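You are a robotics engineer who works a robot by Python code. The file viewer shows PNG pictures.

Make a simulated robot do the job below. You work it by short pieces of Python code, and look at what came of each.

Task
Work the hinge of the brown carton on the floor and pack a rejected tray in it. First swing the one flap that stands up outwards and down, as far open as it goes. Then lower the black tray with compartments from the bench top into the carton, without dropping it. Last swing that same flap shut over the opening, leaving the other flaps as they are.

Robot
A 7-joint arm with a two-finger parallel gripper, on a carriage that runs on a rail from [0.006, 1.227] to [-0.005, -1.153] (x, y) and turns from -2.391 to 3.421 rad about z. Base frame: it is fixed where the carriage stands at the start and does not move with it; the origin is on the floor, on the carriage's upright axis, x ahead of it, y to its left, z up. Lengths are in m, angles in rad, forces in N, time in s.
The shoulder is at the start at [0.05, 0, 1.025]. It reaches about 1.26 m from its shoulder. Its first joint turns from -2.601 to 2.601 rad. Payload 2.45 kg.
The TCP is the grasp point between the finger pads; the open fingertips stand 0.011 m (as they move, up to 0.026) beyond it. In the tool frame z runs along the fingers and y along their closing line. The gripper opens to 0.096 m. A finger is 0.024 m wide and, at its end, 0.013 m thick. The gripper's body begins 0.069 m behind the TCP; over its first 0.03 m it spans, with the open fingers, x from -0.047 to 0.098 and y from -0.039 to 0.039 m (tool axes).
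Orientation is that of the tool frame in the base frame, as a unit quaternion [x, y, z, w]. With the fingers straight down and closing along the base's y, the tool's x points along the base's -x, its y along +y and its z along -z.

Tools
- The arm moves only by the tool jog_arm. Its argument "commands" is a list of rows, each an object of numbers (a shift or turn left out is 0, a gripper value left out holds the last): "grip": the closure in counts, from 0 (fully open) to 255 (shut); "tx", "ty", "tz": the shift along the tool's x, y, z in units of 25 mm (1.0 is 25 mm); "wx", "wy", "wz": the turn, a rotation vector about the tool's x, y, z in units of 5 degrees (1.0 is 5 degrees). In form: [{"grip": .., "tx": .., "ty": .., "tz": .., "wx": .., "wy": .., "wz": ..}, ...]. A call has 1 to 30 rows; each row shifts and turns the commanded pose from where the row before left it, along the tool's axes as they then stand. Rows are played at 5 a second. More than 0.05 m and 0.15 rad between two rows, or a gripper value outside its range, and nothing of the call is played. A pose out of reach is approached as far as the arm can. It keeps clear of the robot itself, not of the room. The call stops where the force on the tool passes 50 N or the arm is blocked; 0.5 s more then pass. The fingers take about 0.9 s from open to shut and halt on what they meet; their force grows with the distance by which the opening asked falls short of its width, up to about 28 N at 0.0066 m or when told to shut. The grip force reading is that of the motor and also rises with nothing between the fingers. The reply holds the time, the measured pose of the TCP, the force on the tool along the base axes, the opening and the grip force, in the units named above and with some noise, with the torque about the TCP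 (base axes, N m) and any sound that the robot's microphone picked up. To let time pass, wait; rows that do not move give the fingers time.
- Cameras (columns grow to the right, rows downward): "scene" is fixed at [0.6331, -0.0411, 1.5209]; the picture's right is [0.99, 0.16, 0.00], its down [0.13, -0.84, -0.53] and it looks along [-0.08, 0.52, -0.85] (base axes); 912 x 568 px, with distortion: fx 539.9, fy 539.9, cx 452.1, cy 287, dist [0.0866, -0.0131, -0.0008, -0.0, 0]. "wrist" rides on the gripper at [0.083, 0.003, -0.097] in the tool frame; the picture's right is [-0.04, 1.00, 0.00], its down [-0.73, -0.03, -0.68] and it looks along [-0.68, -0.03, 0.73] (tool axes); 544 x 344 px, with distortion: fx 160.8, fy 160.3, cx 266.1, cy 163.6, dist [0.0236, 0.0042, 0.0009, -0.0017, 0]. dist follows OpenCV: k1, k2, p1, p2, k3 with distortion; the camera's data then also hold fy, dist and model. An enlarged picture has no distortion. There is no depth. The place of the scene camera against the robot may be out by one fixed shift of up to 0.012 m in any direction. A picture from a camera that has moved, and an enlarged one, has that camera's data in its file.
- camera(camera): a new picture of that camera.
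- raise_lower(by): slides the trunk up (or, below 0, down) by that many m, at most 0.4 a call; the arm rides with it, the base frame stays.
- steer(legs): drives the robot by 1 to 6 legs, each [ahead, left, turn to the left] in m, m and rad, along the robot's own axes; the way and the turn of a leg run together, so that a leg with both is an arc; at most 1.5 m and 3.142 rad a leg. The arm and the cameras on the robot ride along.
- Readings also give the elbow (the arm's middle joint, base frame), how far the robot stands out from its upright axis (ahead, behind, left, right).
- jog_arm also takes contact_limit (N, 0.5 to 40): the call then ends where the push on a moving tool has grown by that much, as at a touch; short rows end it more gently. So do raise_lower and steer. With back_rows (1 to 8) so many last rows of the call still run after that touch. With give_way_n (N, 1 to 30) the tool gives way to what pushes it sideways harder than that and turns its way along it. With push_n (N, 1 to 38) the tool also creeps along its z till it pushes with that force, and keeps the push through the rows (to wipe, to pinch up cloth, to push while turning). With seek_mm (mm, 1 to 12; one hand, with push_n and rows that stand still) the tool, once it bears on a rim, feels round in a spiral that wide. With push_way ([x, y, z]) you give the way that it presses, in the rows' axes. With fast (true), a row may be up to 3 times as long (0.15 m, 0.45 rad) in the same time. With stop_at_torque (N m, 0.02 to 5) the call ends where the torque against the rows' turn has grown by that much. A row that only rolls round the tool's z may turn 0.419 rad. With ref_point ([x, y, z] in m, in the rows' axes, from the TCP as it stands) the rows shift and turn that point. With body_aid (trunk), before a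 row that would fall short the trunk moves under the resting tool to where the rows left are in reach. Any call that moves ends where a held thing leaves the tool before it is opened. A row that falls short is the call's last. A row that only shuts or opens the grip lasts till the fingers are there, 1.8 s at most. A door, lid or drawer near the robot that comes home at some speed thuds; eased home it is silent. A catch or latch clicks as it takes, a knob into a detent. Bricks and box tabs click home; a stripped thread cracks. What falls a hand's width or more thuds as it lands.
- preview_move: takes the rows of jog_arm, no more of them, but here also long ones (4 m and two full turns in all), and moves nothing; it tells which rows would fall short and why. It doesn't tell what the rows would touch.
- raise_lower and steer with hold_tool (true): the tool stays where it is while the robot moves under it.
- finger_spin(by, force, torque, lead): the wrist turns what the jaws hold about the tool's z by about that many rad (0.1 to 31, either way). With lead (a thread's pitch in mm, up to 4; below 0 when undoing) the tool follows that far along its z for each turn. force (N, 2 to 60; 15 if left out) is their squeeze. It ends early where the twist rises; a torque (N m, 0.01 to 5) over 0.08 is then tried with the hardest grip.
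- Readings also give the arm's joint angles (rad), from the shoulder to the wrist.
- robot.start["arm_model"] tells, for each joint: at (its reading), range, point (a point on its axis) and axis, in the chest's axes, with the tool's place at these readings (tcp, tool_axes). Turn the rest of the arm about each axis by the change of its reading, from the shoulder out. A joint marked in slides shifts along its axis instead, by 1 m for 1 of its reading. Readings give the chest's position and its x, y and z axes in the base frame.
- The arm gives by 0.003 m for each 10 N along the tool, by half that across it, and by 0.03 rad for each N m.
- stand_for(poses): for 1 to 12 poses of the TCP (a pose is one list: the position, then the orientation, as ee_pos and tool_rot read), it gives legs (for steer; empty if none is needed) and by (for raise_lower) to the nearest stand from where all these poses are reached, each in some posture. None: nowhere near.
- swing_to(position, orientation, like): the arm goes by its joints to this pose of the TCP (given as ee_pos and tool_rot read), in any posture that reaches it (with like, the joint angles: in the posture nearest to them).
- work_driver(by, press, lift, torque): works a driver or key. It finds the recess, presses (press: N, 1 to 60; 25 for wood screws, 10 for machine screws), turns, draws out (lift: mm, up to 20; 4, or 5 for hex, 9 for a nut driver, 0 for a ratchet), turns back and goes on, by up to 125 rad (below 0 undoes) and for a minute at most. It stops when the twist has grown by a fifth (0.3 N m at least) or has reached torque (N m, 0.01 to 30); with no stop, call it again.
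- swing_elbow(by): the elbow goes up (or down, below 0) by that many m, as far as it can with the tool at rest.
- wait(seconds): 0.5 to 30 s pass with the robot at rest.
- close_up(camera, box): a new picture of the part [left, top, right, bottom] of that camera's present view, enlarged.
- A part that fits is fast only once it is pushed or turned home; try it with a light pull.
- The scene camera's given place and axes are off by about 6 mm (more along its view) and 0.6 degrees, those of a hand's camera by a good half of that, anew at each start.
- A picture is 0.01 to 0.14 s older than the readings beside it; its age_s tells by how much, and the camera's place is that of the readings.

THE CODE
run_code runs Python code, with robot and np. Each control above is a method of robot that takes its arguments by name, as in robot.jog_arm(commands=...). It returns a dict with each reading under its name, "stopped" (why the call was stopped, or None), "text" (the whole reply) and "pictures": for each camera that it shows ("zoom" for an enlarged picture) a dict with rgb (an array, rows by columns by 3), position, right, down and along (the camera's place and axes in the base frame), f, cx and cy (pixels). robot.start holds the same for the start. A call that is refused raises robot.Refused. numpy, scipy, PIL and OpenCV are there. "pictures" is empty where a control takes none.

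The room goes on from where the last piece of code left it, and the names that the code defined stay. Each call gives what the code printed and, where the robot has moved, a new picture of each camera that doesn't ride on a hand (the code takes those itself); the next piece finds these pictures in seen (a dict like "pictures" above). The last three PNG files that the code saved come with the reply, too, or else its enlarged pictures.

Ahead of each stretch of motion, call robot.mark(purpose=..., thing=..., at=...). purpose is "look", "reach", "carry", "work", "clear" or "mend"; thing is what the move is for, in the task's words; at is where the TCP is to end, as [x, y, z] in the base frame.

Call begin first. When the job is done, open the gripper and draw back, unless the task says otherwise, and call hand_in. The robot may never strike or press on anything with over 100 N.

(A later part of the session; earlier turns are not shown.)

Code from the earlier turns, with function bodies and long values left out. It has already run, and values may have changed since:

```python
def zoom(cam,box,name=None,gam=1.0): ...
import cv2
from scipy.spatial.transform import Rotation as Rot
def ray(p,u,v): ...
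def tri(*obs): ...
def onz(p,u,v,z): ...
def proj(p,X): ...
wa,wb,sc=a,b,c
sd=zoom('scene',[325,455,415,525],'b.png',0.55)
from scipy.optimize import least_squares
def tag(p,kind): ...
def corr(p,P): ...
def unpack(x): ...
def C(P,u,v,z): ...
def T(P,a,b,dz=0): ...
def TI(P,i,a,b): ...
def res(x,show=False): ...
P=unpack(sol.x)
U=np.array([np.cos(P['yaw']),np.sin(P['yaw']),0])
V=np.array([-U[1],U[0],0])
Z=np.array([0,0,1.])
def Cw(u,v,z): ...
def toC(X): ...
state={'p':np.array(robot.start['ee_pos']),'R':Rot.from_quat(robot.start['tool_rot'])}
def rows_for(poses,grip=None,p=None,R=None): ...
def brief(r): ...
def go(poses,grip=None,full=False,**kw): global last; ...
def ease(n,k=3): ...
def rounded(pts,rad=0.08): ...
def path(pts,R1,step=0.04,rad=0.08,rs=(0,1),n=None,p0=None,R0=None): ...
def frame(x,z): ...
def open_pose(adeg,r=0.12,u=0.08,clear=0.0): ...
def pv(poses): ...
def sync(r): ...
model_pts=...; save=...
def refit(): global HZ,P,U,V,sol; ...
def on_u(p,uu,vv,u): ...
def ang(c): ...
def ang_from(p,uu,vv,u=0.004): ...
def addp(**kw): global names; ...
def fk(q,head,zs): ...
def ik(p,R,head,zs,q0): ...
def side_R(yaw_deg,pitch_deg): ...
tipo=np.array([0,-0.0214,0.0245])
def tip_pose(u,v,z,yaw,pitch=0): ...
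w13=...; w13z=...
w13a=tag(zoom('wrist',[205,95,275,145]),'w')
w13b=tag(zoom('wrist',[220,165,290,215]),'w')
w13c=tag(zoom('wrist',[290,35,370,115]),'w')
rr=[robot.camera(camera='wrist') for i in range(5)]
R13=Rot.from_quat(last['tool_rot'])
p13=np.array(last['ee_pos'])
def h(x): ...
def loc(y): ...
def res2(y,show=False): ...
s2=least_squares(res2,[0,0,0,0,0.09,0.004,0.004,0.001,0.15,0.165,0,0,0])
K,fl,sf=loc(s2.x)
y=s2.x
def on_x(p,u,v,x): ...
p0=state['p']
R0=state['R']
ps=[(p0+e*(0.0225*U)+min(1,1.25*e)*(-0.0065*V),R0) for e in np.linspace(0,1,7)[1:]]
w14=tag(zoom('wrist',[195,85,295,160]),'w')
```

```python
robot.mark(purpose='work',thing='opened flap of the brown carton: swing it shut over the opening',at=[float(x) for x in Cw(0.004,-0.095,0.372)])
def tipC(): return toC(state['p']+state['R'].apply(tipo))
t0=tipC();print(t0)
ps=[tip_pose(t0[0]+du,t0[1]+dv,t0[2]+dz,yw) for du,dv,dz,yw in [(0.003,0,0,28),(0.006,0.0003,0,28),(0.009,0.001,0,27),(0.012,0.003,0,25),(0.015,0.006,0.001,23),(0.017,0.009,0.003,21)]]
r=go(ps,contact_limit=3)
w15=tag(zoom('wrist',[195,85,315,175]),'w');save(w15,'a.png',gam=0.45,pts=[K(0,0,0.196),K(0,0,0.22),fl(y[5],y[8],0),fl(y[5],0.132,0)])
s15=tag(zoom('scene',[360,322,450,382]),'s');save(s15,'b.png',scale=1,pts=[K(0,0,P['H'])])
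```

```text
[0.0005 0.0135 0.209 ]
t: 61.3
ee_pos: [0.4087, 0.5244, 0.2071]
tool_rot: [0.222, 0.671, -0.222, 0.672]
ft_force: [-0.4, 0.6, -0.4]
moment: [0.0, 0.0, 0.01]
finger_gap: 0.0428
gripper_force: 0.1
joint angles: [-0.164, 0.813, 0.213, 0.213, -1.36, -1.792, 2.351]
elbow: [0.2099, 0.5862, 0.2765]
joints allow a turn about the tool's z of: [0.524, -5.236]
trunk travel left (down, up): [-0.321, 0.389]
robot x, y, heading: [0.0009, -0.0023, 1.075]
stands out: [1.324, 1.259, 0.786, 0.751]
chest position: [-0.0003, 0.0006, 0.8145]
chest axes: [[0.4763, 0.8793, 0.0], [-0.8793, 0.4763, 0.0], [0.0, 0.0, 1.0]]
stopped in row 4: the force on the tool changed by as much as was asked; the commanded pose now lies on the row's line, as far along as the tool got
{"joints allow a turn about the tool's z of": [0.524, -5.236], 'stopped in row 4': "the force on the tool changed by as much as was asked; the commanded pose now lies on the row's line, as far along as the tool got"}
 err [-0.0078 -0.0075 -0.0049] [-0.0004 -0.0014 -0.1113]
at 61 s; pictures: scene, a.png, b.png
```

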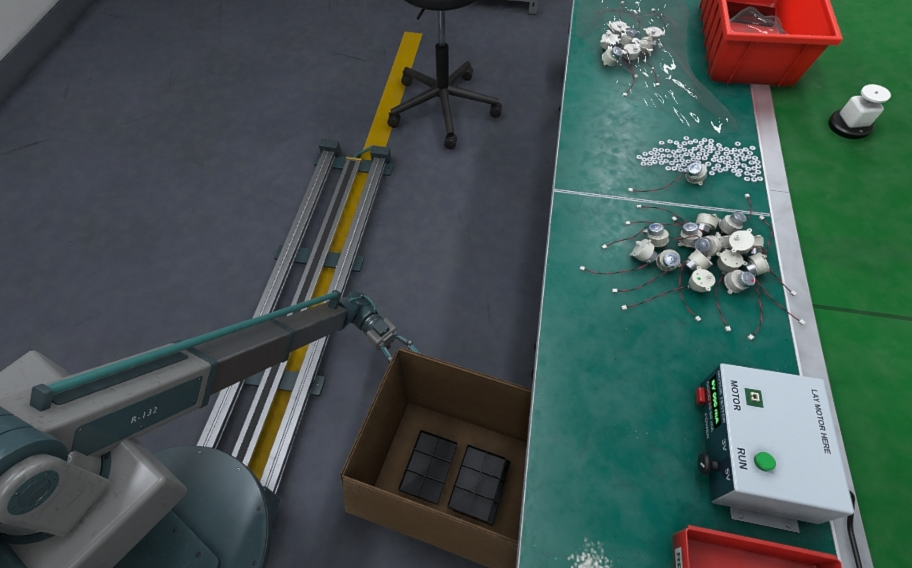

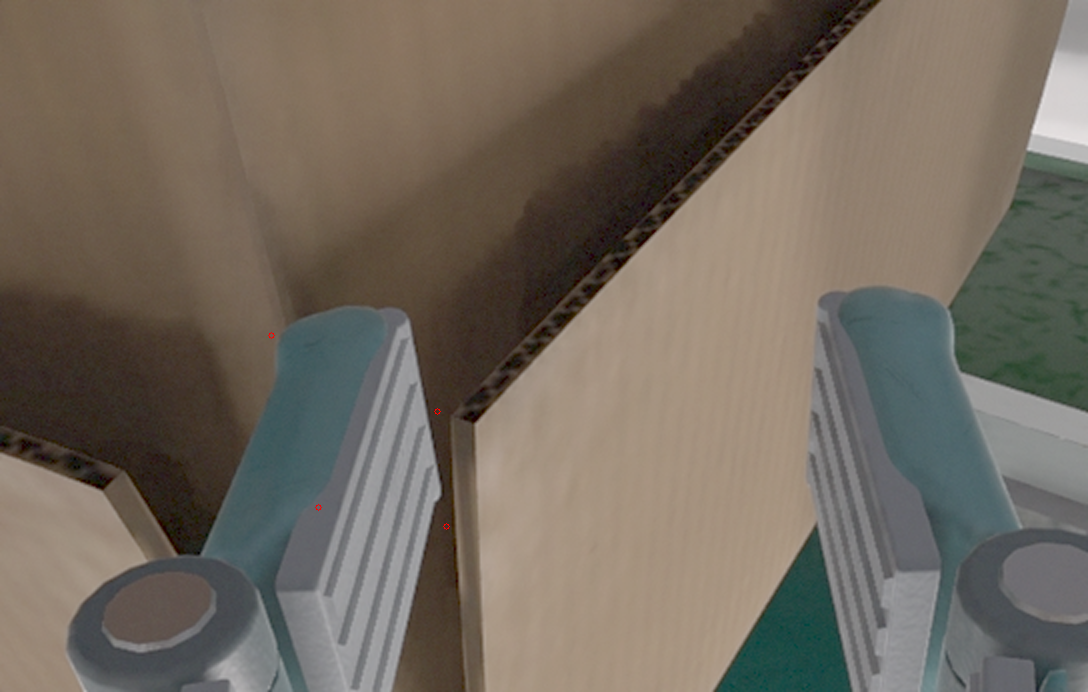

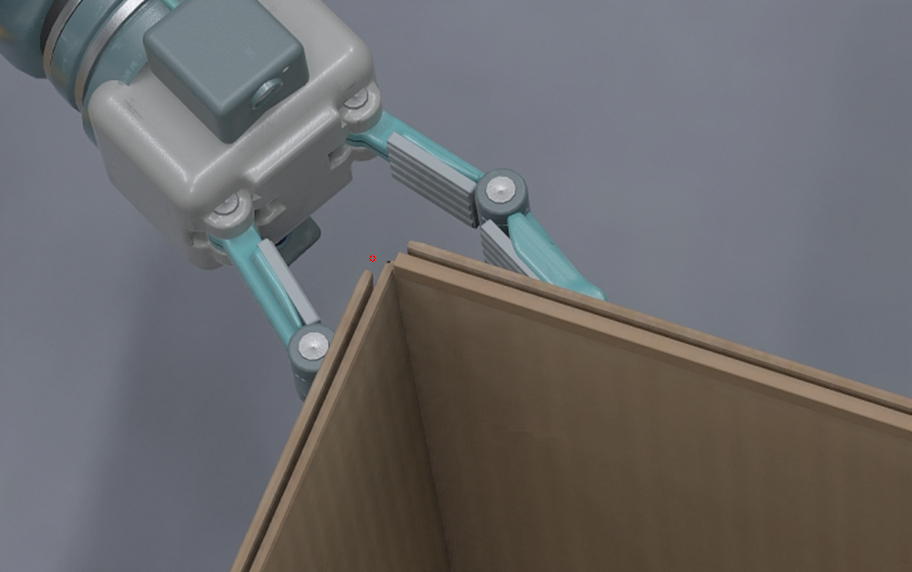

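```python
t0=tipC();print(t0)
ps=[tip_pose(t0[0]+du,t0[1]+dv,t0[2]+dz,yw) for du,dv,dz,yw in [(0.0013,0.0025,0,27.4),(0.004,0.005,0,27.4),(0.0075,0.0075,0.0005,27),(0.011,0.0105,0.001,25.5),(0.014,0.014,0.002,24),(0.016,0.018,0.004,22)]]
r=go(ps,contact_limit=4)
w16=tag(zoom('wrist',[195,85,315,175]),'w');save(w16,'a.png',gam=0.45,pts=[K(0,0,0.196),K(0,0,0.22),fl(y[5],y[8],0),fl(y[5],0.132,0)])
s16=tag(zoom('scene',[360,322,450,382]),'s');save(s16,'b.png',scale=1,pts=[K(0,0,P['H'])])
```

```text
[0.0077 0.0124 0.2071]
t 63.0 stopped None pos [0.4249, 0.5394, 0.2109] C [0.0094 0.06   0.2109] F [-0.6, 0.4, -0.1] M [0.02, -0.02, -0.06] gap 0.0434 0.3 q [-0.155, 0.817, 0.211, 0.211, -1.431, -1.716, 2.335] chest 0.8145
{"joints allow a turn about the tool's z of": [0.524, -5.236]}
 err [ 0.0005  0.0006 -0.0002] [0.0008 0.0027 0.0006]
at 63 s; pictures: scene, a.png, b.png
```

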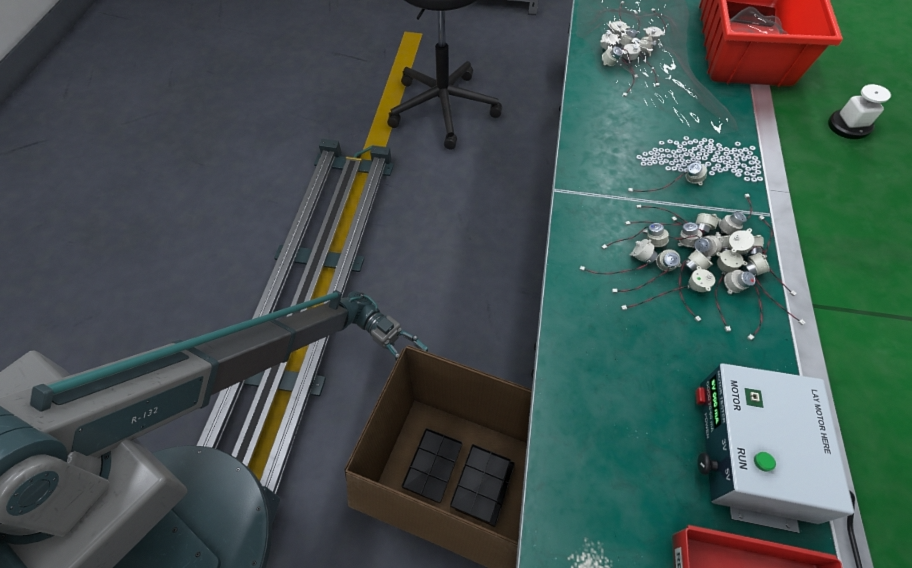

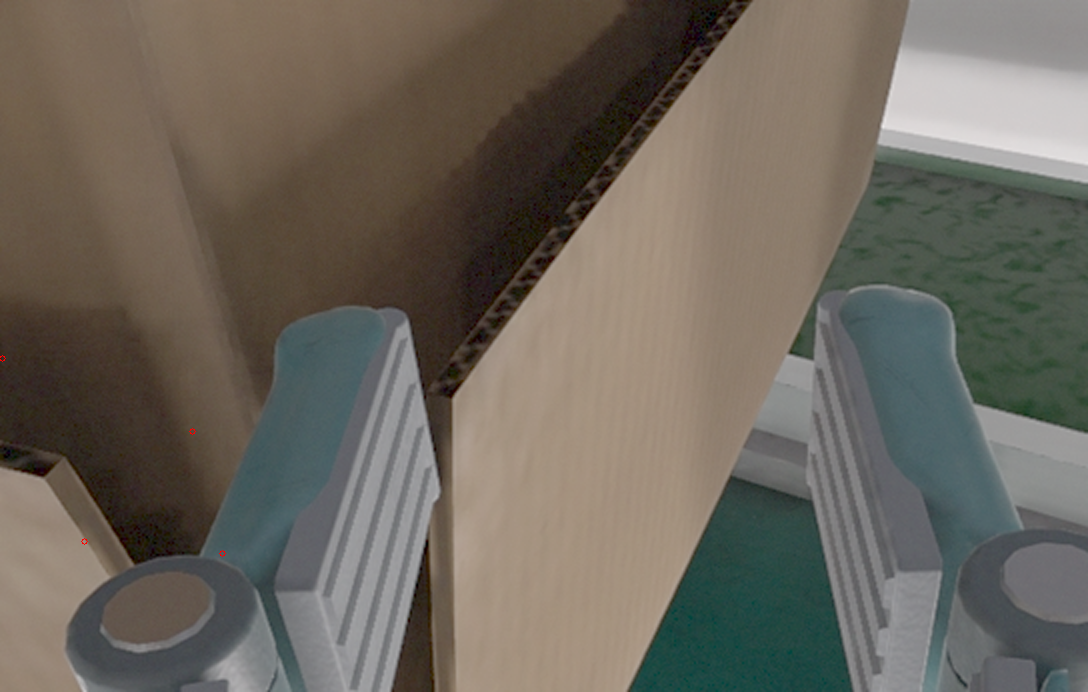

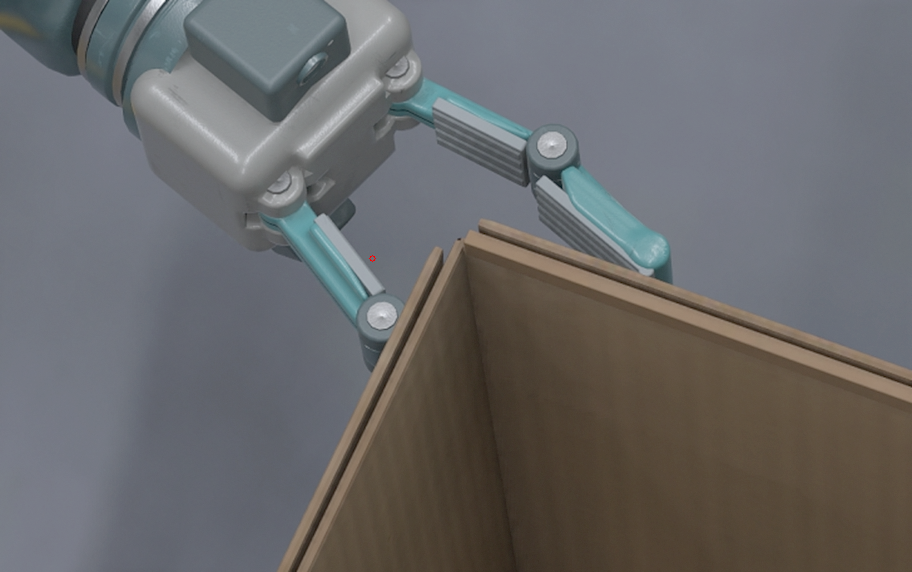

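```python
s17=tag(zoom('scene',[325,455,415,525]),'s');save(s17,'a.png',scale=1,gam=0.55)
w16a=tag(zoom('wrist',[205,110,275,160]),'w');save(w16a,'b.png',gam=0.45)
w16f=tag(robot.camera(camera='wrist')['pictures']['wrist'],'w')
w16b=tag(zoom('wrist',[40,30,360,220]),'w');save(w16b,'c.png',gam=0.5)
```

```text
at 63 s; pictures: a.png, b.png, c.png
```

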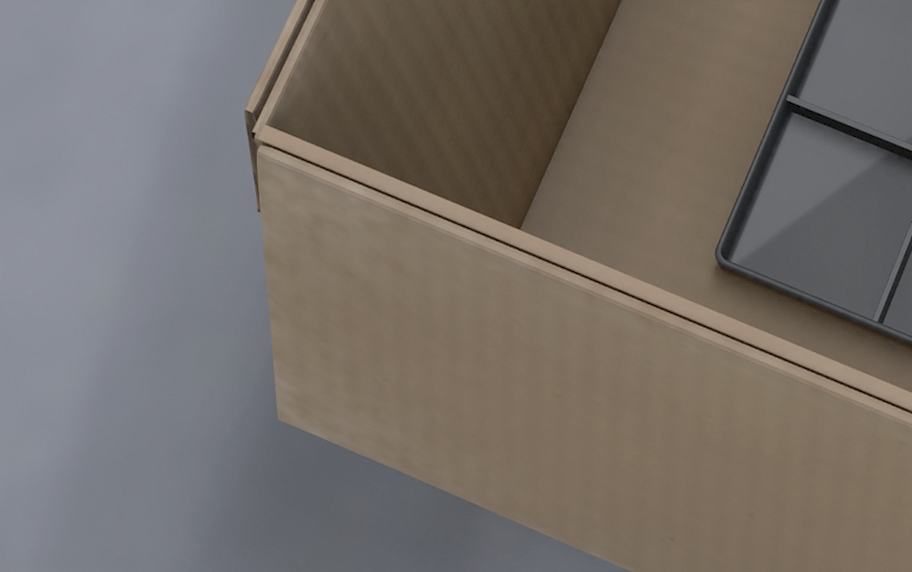

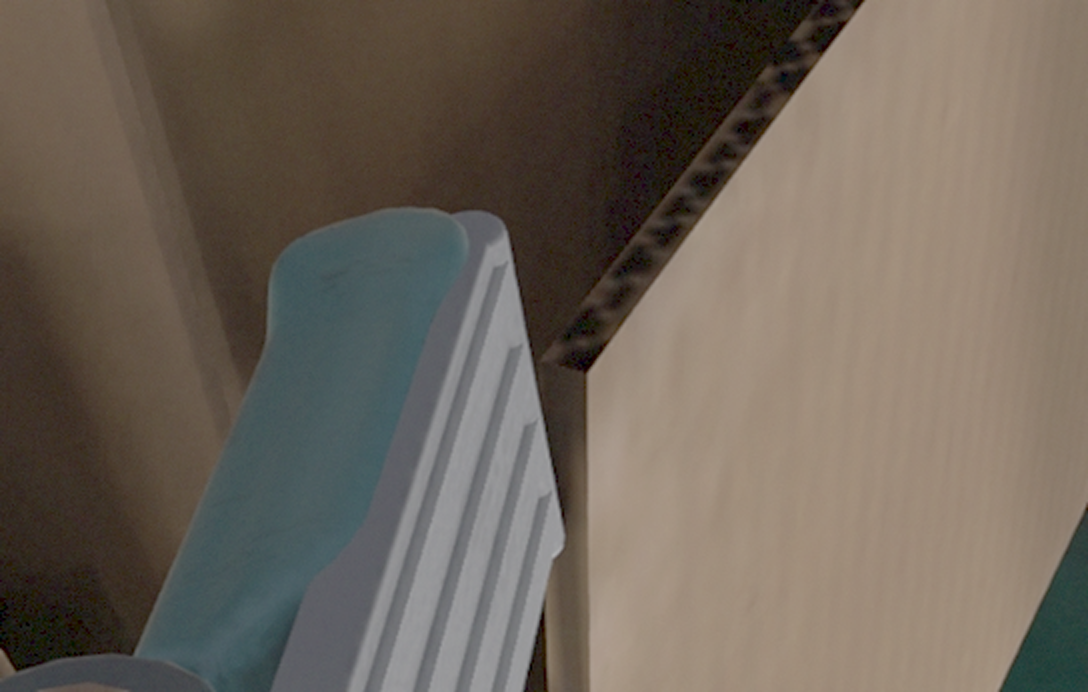

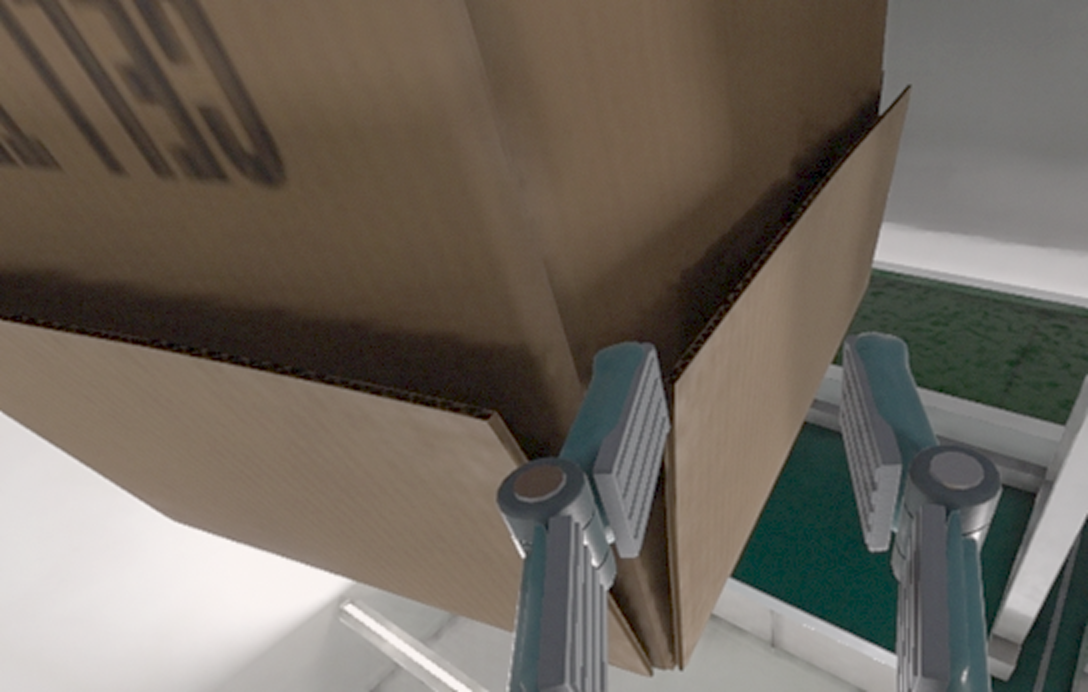

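```python
def carton_shift(pA,uvA,pB,uvB):
    A0=onz(corr(sc,P),233,259,P['H']);B0=onz(corr(sd,P),216,176,P['H'])
    A=onz(corr(pA,P),*uvA,P['H']);B=onz(corr(pB,P),*uvB,P['H'])
    dyaw=np.arctan2(*(A-B)[[1,0]])-np.arctan2(*(A0-B0)[[1,0]])
    Rz=Rot.from_rotvec([0,0,dyaw]);f=lambda X:(A+B)/2+Rz.apply(X-(A0+B0)/2)
    c0=C(P0,P['L']/2,-P['W']/2,0)
    print('corner shift',toC(A)-toC(A0),'dyaw',np.degrees(dyaw),'centre shift',f(c0)-c0,np.linalg.norm(f(c0)-c0),'trays',[np.linalg.norm(f(TI(P0,i,0,0))-TI(P0,i,0,0)) for i in (1,2)])
    return f,dyaw
P0=dict(P)
f,dyaw=carton_shift(s16,(459,240),s17,(253,136))
R16=Rot.from_quat(last['tool_rot']);p16=np.array(last['ee_pos'])
y0=s2.x.copy()
def res3(x,show=False):
    yy=y0.copy();yy[:5]=x;du,dv,dz,dy_,a,ins,th,off,F,aS=yy[:10];K,fl,sf=loc(yy);L=P['L'];W=P['W']
    PP=dict(P);PP['cw']=P['cw']+np.r_[0,0,0,yy[10:13]]
    O=[(w16a,541,358,fl(ins,F,0)),(w16a,588,371,fl(ins,F,th)),(w16b,911,86,fl(L-ins,F,th)),(w16b,869,283,fl(L-ins,0,th)),(w16b,683,670,fl(ins,0,th)),
       (w16b,497,411,sf(-ins-0.002,F,0)),(w16b,488,419,sf(-ins-0.002,F,th)),(w16b,174,519,sf(-W+ins+0.002,0.003,th)),(w16b,651,675,sf(-ins-0.002,0.003,th))]
    r=[]
    for p,u,v,X in O:
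        q=corr(p,PP);e=proj(q,X)-[h(u),h(v)];d=(X-q['position'])@q['along'];r+=list(e/np.hypot(0.7,0.0008*p['f']/d))
    for p,u,v in ((w16a,98,0),(w16a,228,420),(w16b,464,0)):
        q=corr(p,PP);A=proj(q,K(0,0,0.15));B=proj(q,K(0,0,0.35));n=np.array([-(B-A)[1],(B-A)[0]]);n/=np.linalg.norm(n)
        r.append((np.array([h(u),h(v)])-A)@n/(0.0005*p['f']/0.16))
    r+=[(dy_-dyaw)/0.004]
    if show: print(np.round(r,1))
    return np.array(r)
s3_=least_squares(res3,[0.017,0.01,0,dyaw,0.13]);res3(s3_.x,True);print(s3_.x)
y=y0.copy();y[:5]=s3_.x;K,fl,sf=loc(y)
# move the carton frame to the carton's present place
o=K(0,0,0);pts_={'flap back corner':fl(y[5],y[8],0),'back at r=.128':fl(y[5],0.128,0),'side flap corner':sf(-0.006,y[8],y[6])}
P=dict(P);P['ox'],P['oy']=o[:2];P['yaw']+=y[3]
U=np.array([np.cos(P['yaw']),np.sin(P['yaw']),0]);V=np.array([-U[1],U[0],0])
for k,v in pts_.items(): print(k,toC(v))
print('angle',270-np.degrees(y[4]),'tool yaw',np.degrees(np.arctan2(-R16.apply([0,0,1])@V,R16.apply([0,0,1])@U)))
for nm,t in (('pad tip hi',[-0.012,-0.0214,0.0245]),('back tip',[-0.012,-0.0214-0.0135,0.0245]),('knuckle',[0,-0.0214-0.021,-0.022])): print(nm,toC(p16+R16.apply(t)))
print('state tip',tipC())
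```

```text
corner shift [0.0178 0.0116 0.    ] dyaw -2.4521279605604525 centre shift [0.0115 0.0015 0.    ] 0.011611022874967217 trays [np.float64(0.012973255184749285), np.float64(0.011032212139854239)]
[-0.2 -1.4 -0.3 -1.4  1.8  0.3 -1.3  1.2 -1.6 -0.8  0.8  1.3  1.   1.6
 -1.2  0.3 -2.5  0.5  0.6 -0.1  0.6  1. ]
[ 0.02    0.0084  0.0025 -0.0389  0.1372]
flap back corner [0.0039 0.0224 0.2066]
back at r=.128 [0.0039 0.0195 0.2274]
side flap corner [-0.0244 -0.006   0.2068]
angle 262.1406504941508 tool yaw 19.7362605977044
pad tip hi [0.0033 0.0227 0.2228]
back tip [-0.0013  0.01    0.2229]
knuckle [-0.0476  0.0187  0.211 ]
state tip [0.0029 0.0221 0.2111]
at 63 s; pictures: none, as the robot has not moved
```

```python
t0=tipC()
tgt=tip_pose(0.001,t0[1]-0.0045,t0[2]-0.003,5)
robot.mark(purpose='mend',thing='opened flap of the brown carton: line the finger up with the gap behind it',at=[float(x) for x in tgt[0]])
ps=[tip_pose(0.0005,t0[1]-0.0005,t0[2],19),tip_pose(0.0,t0[1]-0.0025,t0[2]-0.001,15),tip_pose(0.0,t0[1]-0.004,t0[2]-0.002,10),tip_pose(0.0005,t0[1]-0.0045,t0[2]-0.003,6.5),tgt]
r=go(ps)
w17=tag(zoom('wrist',[205,110,275,160]),'w');save(w17,'a.png',gam=0.45,pts=[K(0,0,0.194),K(0,0,0.218),fl(y[5],y[8],0),fl(y[5],0.135,0)])
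s18=tag(zoom('scene',[360,322,450,382]),'s');save(s18,'b.png',scale=1,pts=[K(0,0,P['H'])])
```

```text
t 64.3 stopped None pos [0.413, 0.5304, 0.2079] C [-0.0225  0.04    0.2079] F [0.7, -0.6, -0.1] M [0.02, -0.01, -0.01] gap 0.0429 0.1 q [-0.175, 0.759, 0.188, 0.188, -1.599, -1.545, 2.381] chest 0.8146
{"joints allow a turn about the tool's z of": [0.524, -5.236]}
 err [-0.0011 -0.0008 -0.0002] [-0.0014  0.0002  0.0046]
at 64 s; pictures: scene, a.png, b.png
```

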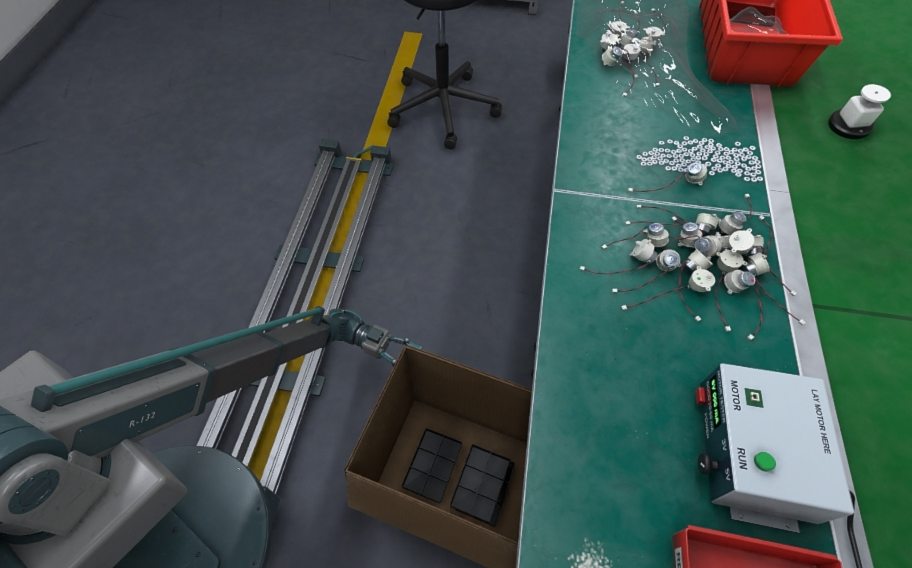

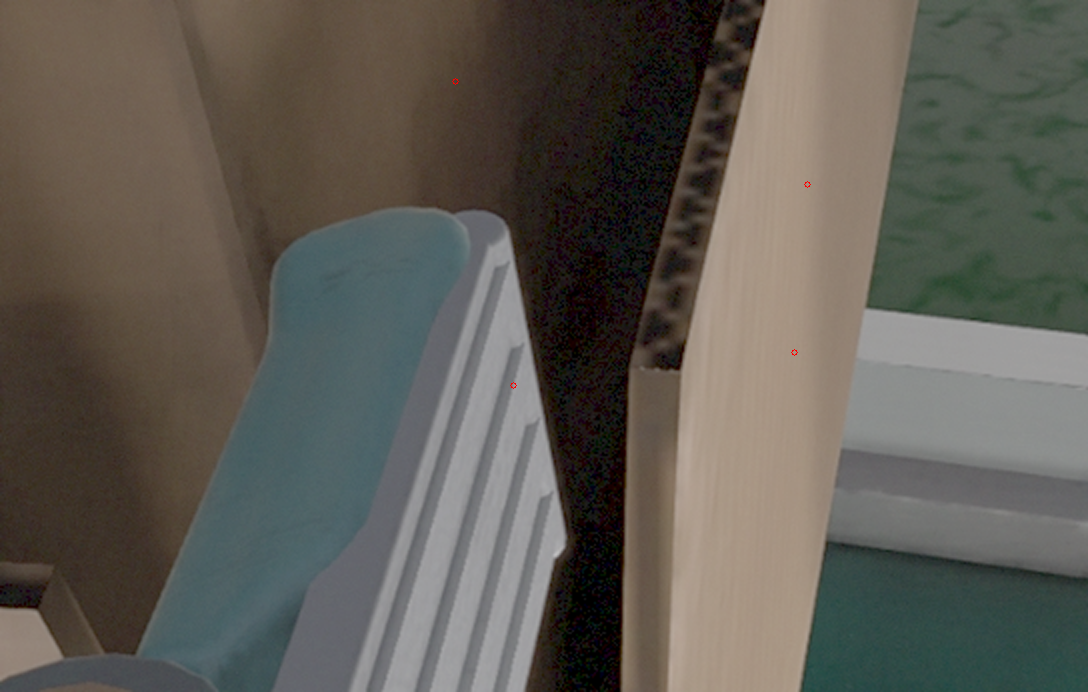

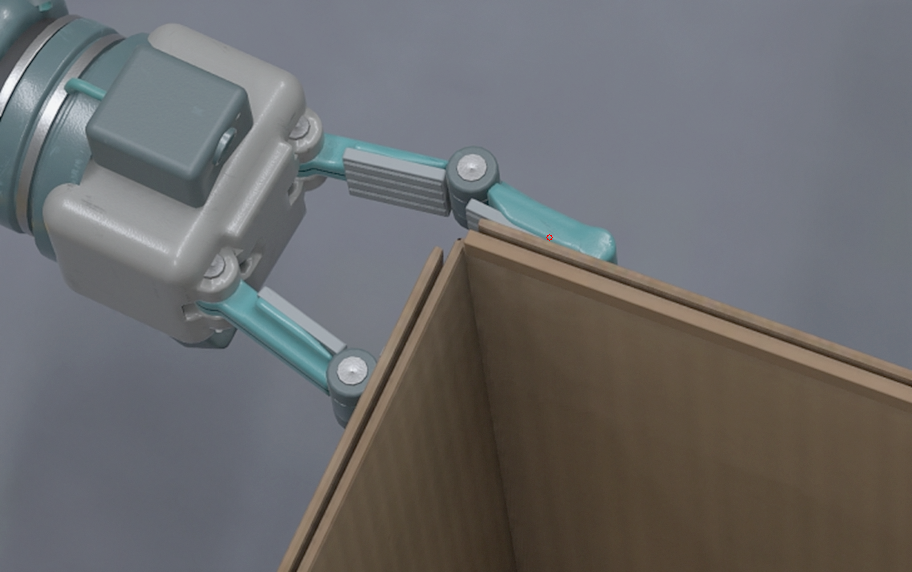

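```python
robot.mark(purpose='work',thing='opened flap of the brown carton: swing it shut over the opening',at=[float(x) for x in Cw(0.004,-0.095,0.372)])
tmpl=cv2.cvtColor(s17['rgb'],cv2.COLOR_RGB2GRAY)[90:230,215:340]
def moved():
    im=cv2.cvtColor(zoom('scene',[325,455,415,525])['rgb'],cv2.COLOR_RGB2GRAY)
    m=cv2.matchTemplate(im,tmpl,cv2.TM_CCOEFF_NORMED);_,sc_,_,l=cv2.minMaxLoc(m);d=np.array([l[0]-215,l[1]-90])*0.25
    print('near corner moved (mm)',d,round(sc_,2));return np.linalg.norm(d)
t0=tipC()
r=go([tip_pose(t0[0]+du,t0[1]+0.0006,t0[2],5) for du in (0.002,0.0045,0.007,0.0095)],contact_limit=2.2)
if not r['stopped'] and moved()<0.8:
    r=go([tip_pose(t0[0]+du,t0[1]+0.0004,t0[2],4) for du in (0.012,0.015,0.018,0.021)],contact_limit=2.2);moved()
w18=tag(zoom('wrist',[195,100,315,190]),'w');save(w18,'a.png',gam=0.45)
s19=tag(zoom('scene',[360,322,450,382]),'s');save(s19,'b.png',scale=1,pts=[Cw(0,0,P['H'])])
```

```text
t 65.6 stopped None pos [0.424, 0.5295, 0.2085] C [-0.0115  0.0413  0.2085] F [0.0, 0.5, 0.5] M [0.01, 0.01, 0.02] gap 0.0429 0.1 q [-0.159, 0.761, 0.19, 0.19, -1.609, -1.532, 2.381] chest 0.8146
{"joints allow a turn about the tool's z of": [0.524, -5.236]}
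 err [ 0.0004 -0.0004  0.0004] [0.    0.    0.006]
near corner moved (mm) [0. 0.] 1.0
t 66.8 stopped None pos [0.4344, 0.5271, 0.2092] C [-0.0009  0.041   0.2092] F [0.8, 0.5, -0.6] M [0.02, -0.02, 0.02] gap 0.0429 0.1 q [-0.138, 0.759, 0.188, 0.188, -1.637, -1.508, 2.384] chest 0.8146
{"joints allow a turn about the tool's z of": [0.524, -5.236]}
 err [ 0.0001 -0.0001  0.0011] [-0.0014  0.0002  0.0043]
near corner moved (mm) [0. 0.] 1.0
at 67 s; pictures: scene, a.png, b.png
```

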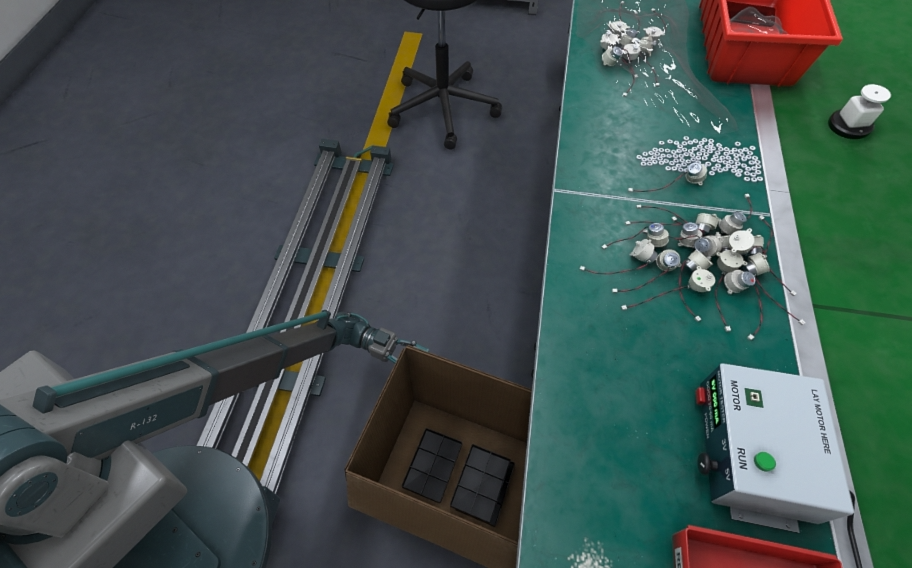

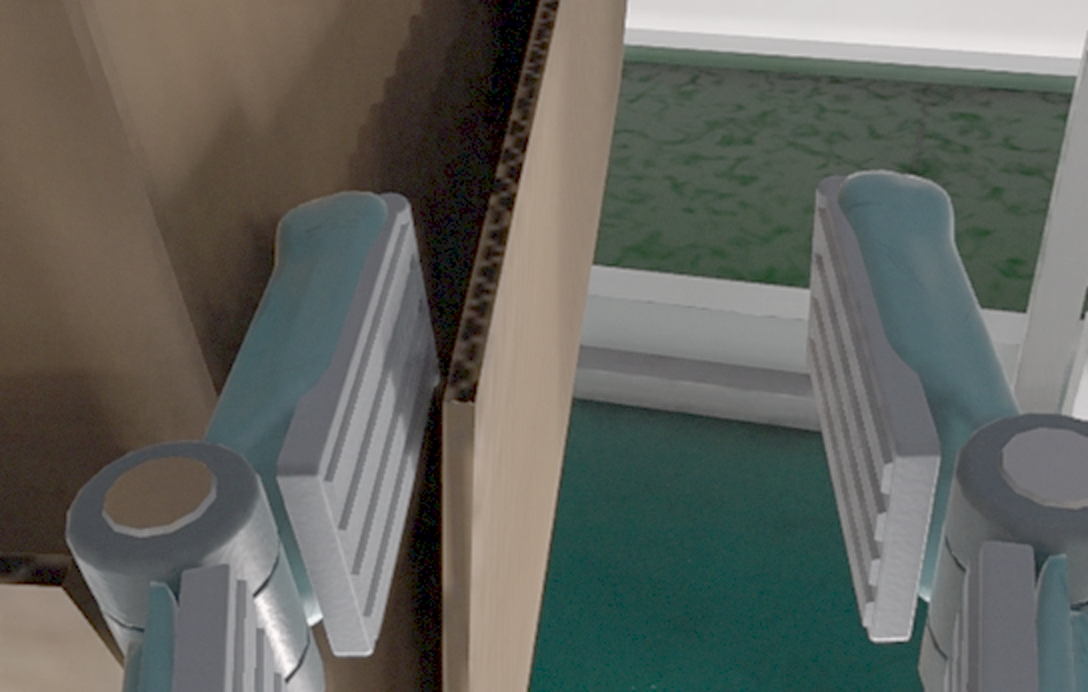

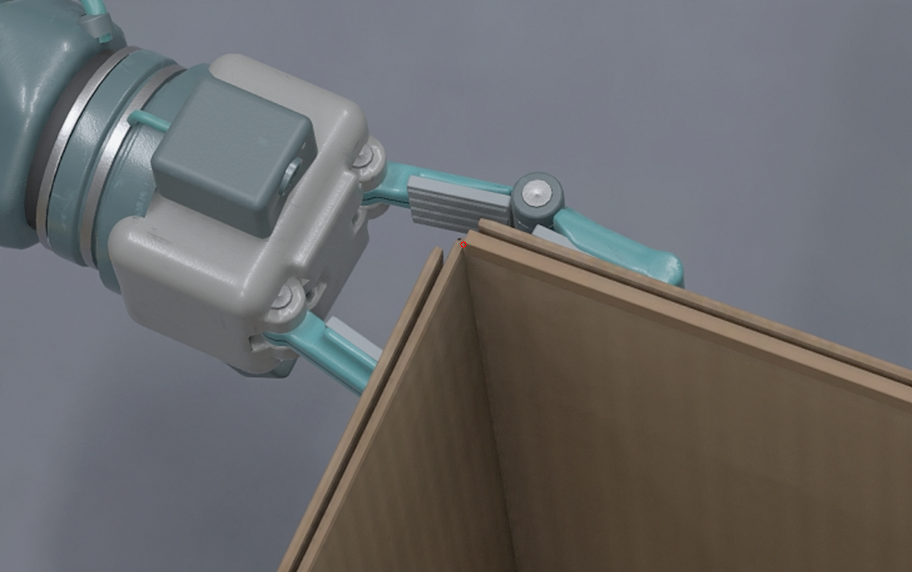

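```python
HV,HZ2=0.0025,P['H']+0.002
fc=np.array([0,-0.0214-0.007,0.0245])   # middle of the pushing finger's end
def close_pose(adeg,clear=0.0):
    a=np.radians(adeg)
    rc=np.interp(adeg,[0,90,180,225,264],[0.118,0.120,0.126,0.135,0.1458]);u=np.interp(adeg,[200,264],[0.027,0.0215])
    yaw=np.interp(adeg,[235,264],[0,4]);pitch=np.interp(adeg,[20,100],[10,0]);roll=np.radians(np.interp(adeg,[30,250],[15,0]))
    R=side_R(yaw,pitch)*Rot.from_rotvec([0,0,roll])
    d=-np.cos(a)*V+np.sin(a)*Z;m=np.sin(a)*V+np.cos(a)*Z   # m: normal of the flap's outer face
    s=0.007*abs(R.apply([0,1,0])@m)+0.012*abs(R.apply([1,0,0])@m)
    return Cw(u,HV,HZ2)+rc*d+(s+clear)*m-R.apply(fc),R
print(toC(state['p']),toC(close_pose(263.5)[0]))
A1=[261.5,258.5,254.5,249.5,244];A2=list(244+ease(29,2)*(20-244))
print(pv([close_pose(a) for a in np.linspace(260,0,27)]))
r=go([close_pose(a) for a in A1])
if not r['stopped'] and moved()<2:
    r=go([close_pose(a) for a in A2]);moved()
w19=tag(robot.camera(camera='wrist')['pictures']['wrist'],'w');save(w19,'a.png',gam=0.5,pts=model_pts(20)[:6])
s20=tag(zoom('scene',[320,310,550,470]),'s');save(s20,'b.png',scale=1,pts=model_pts(20)[:6])
```

```text
[-0.0009  0.041   0.2081] [-0.001   0.0408  0.208 ]
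every row is in reach
t 68.3 stopped None pos [0.4432, 0.5671, 0.2223] C [-0.0002  0.0819  0.2223] F [-0.3, 0.5, -0.2] M [0.03, 0.04, 0.01] gap 0.0429 0.1 q [-0.147, 0.796, 0.194, 0.194, -1.663, -1.475, 2.349] chest 0.8146
{"joints allow a turn about the tool's z of": [0.524, -5.236]}
 err [ 0.0004 -0.0007 -0.0004] [-0.0067  0.0044  0.0032]
near corner moved (mm) [0. 0.] 1.0
t 74.6 stopped None pos [0.4177, 0.4114, 0.4181] C [ 0.0057 -0.0757  0.4181] F [0.0, 0.1, -0.5] M [-0.02, -0.01, 0.0] gap 0.0429 0.1 q [-0.072, 0.892, 0.056, 0.056, -1.581, -1.278, 2.494] chest 0.8146
{"joints allow a turn about the tool's z of": [0.524, -5.411]}
 err [ 0.0017  0.0006 -0.0004] [ 0.0017 -0.002   0.01  ]
near corner moved (mm) [0. 0.] 0.96
at 75 s; pictures: scene, a.png, b.png
```

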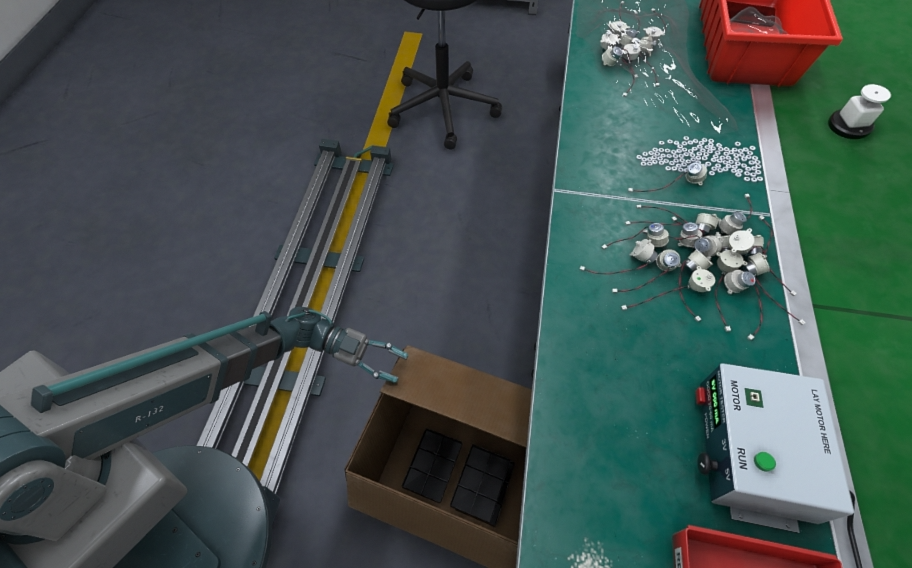

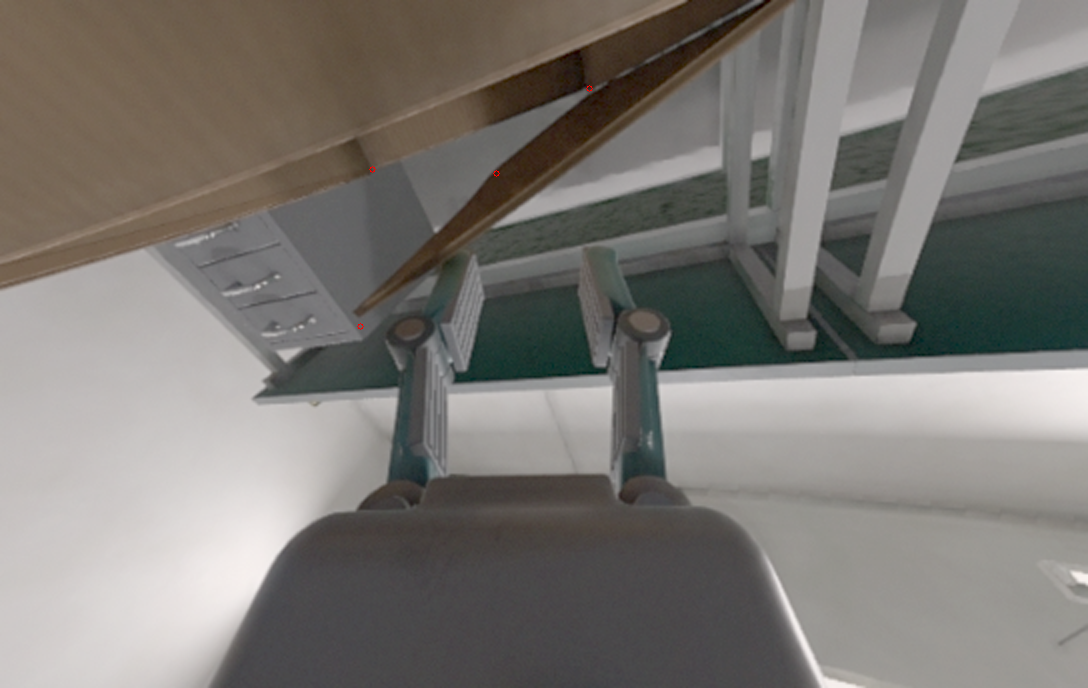

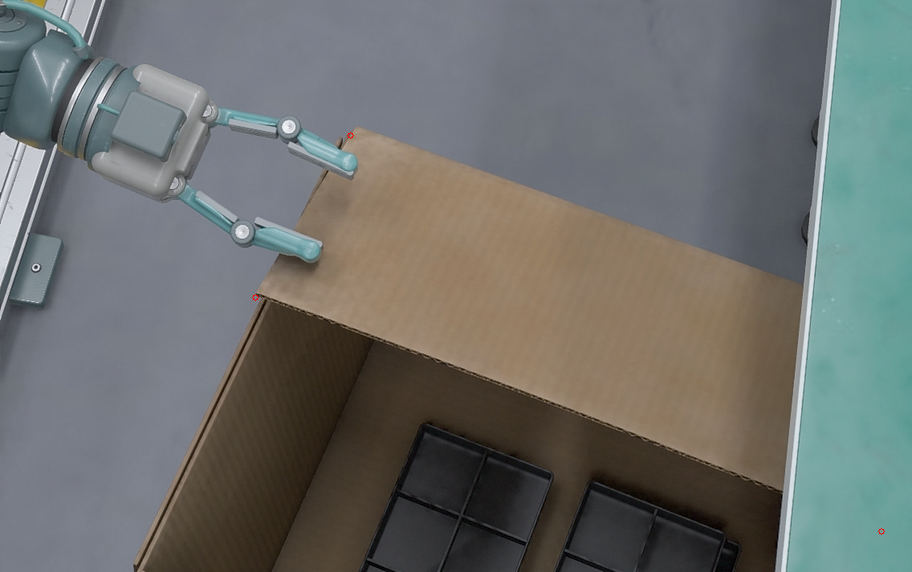

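```python
r=go([close_pose(a) for a in (18,16,14,12,10,8,6,4.5,3,2,1,0)],contact_limit=2.5);moved()
w20=tag(robot.camera(camera='wrist')['pictures']['wrist'],'w');save(w20,'a.png',gam=0.5,pts=model_pts(0)[:6])
s21=tag(zoom('scene',[345,335,455,415]),'s');save(s21,'b.png',scale=1,pts=model_pts(0)[:6])
w20z=tag(zoom('wrist',[160,80,340,190]),'w');save(w20z,'c.png',gam=0.5)
```

```text
t: 77.5
ee_pos: [0.4145, 0.3995, 0.3834]
tool_rot: [0.17, 0.746, 0.024, 0.643]
ft_force: [0.1, 0.1, 2.0]
moment: [-0.05, -0.02, 0.0]
finger_gap: 0.0429
gripper_force: 0.1
joint angles: [-0.068, 0.834, 0.065, 0.065, -1.602, -1.278, 2.552]
elbow: [0.1733, 0.3725, 0.4883]
joints allow a turn about the tool's z of: [0.349, -5.411]
trunk travel left (down, up): [-0.321, 0.389]
robot x, y, heading: [0.0009, -0.0023, 1.075]
stands out: [1.324, 1.259, 0.786, 0.751]
chest position: [-0.0003, 0.0006, 0.8145]
chest axes: [[0.4762, 0.8794, 0.0001], [-0.8794, 0.4762, 0.0], [-0.0001, 0.0, 1.0]]
stopped in row 12: the force on the tool changed by as much as was asked; the commanded pose now lies on the row's line, as far along as the tool got
{"joints allow a turn about the tool's z of": [0.349, -5.411], 'stopped in row 12': "the force on the tool changed by as much as was asked; the commanded pose now lies on the row's line, as far along as the tool got"}
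 err [ 0.0008 -0.0001  0.0051] [-0.0008 -0.0021  0.013 ]
near corner moved (mm) [0. 0.] 0.97
at 78 s; pictures: scene, a.png, b.png, c.png
```

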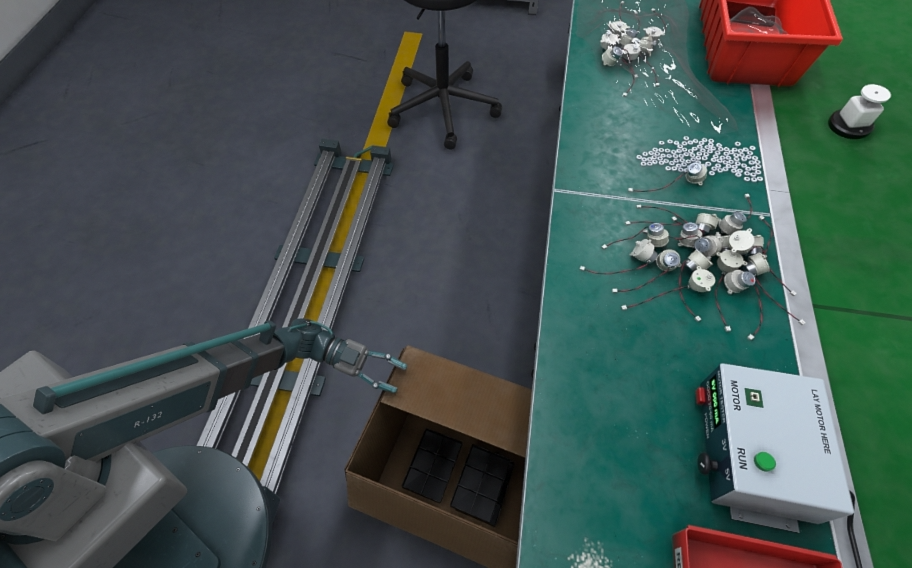

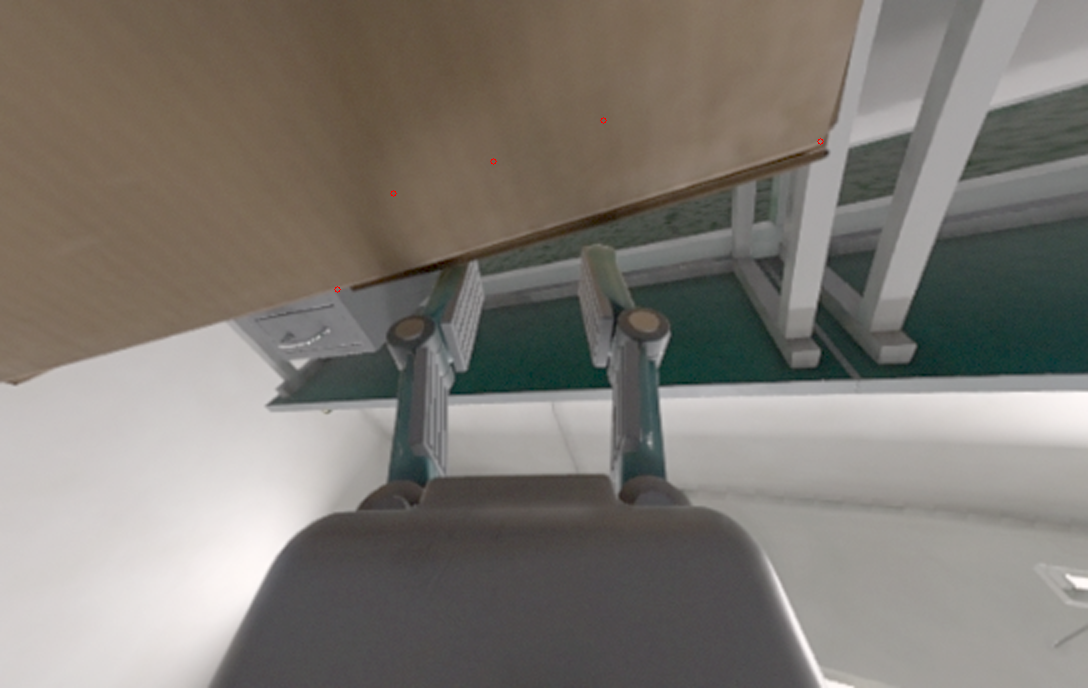

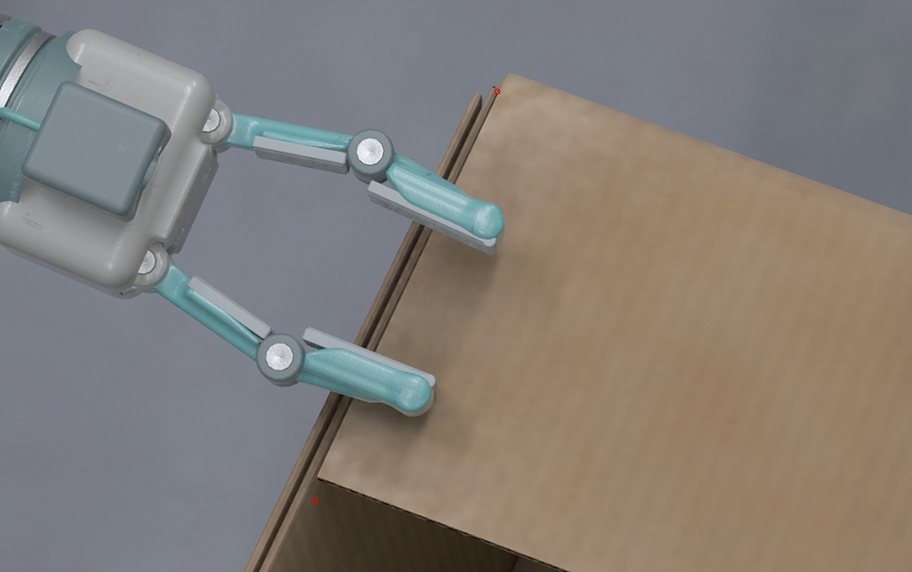

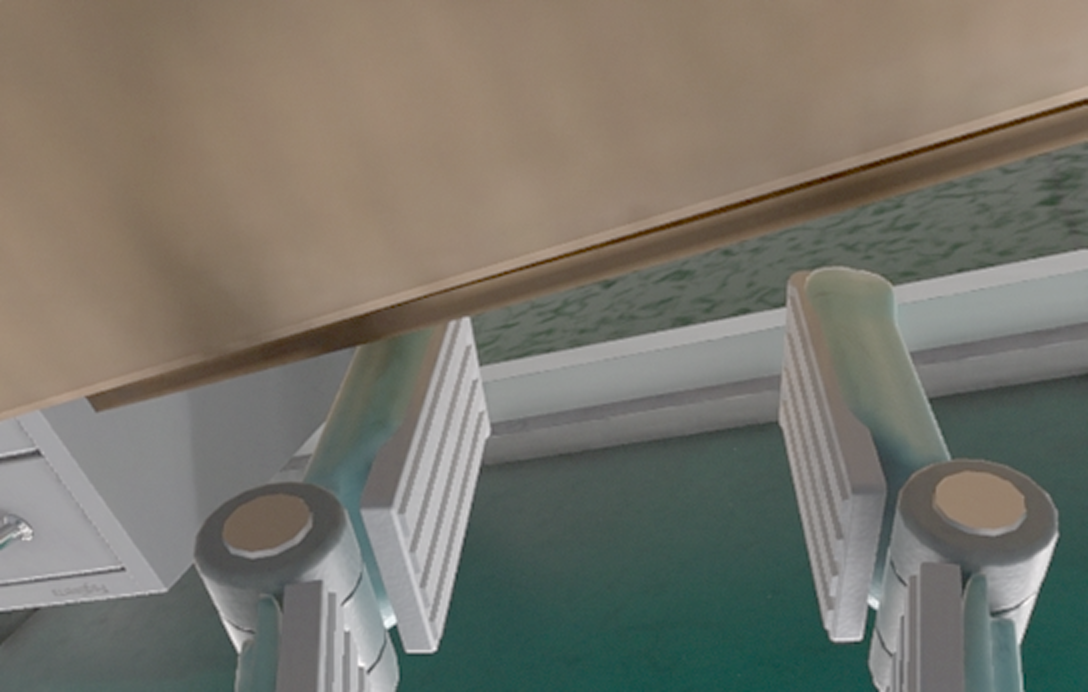

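```python
p0=state['p'];R0=state['R']
end=p0+0.15*Z-0.09*U+0.08*V
ps=path([p0+0.07*Z,end],R0,step=0.03,rad=0.04)
t=pv(ps);print(t)
robot.mark(purpose='clear',thing='shut flap of the brown carton',at=[float(x) for x in end])
if t.startswith('every'):
    r=go(ps,grip=[None]*3+[0]*(len(ps)-3))
    sA=tag(zoom('scene',[345,335,455,415]),'s')
    r=robot.wait(seconds=3);brief(r)
    sB=tag(zoom('scene',[345,335,455,415]),'s');save(sB,'a.png',scale=1,pts=model_pts(0)[:6])
    moved()
    w21=tag(robot.camera(camera='wrist')['pictures']['wrist'],'w');save(w21,'b.png',gam=0.55)
    save(tag(zoom('scene',[330,320,550,568]),'s'),'c.png',scale=1,gam=0.55)
```

```text
every row is in reach
t 80.0 stopped None pos [0.3441, 0.4977, 0.5316] C [-0.0835 -0.0058  0.5316] F [0.4, 0.4, -1.1] M [0.05, -0.03, -0.02] gap 0.0956 0.0 q [-0.276, 1.121, 0.051, 0.051, -1.419, -1.468, 2.274] chest 0.8146
{"joints allow a turn about the tool's z of": [0.698, -5.236]}
 err [ 0.0019  0.0019 -0.0018] [ 0.0033  0.0075 -0.0049]
t 83.0 stopped None pos [0.344, 0.4979, 0.5319] C [-0.0837 -0.0056  0.5319] F [-0.2, -0.4, 0.2] M [0.0, -0.03, 0.01] gap 0.0956 0.0 q [-0.278, 1.121, 0.051, 0.051, -1.421, -1.468, 2.274] chest 0.8146
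near corner moved (mm) [0. 0.] 0.98
at 83 s; pictures: scene, a.png, b.png, c.png
```

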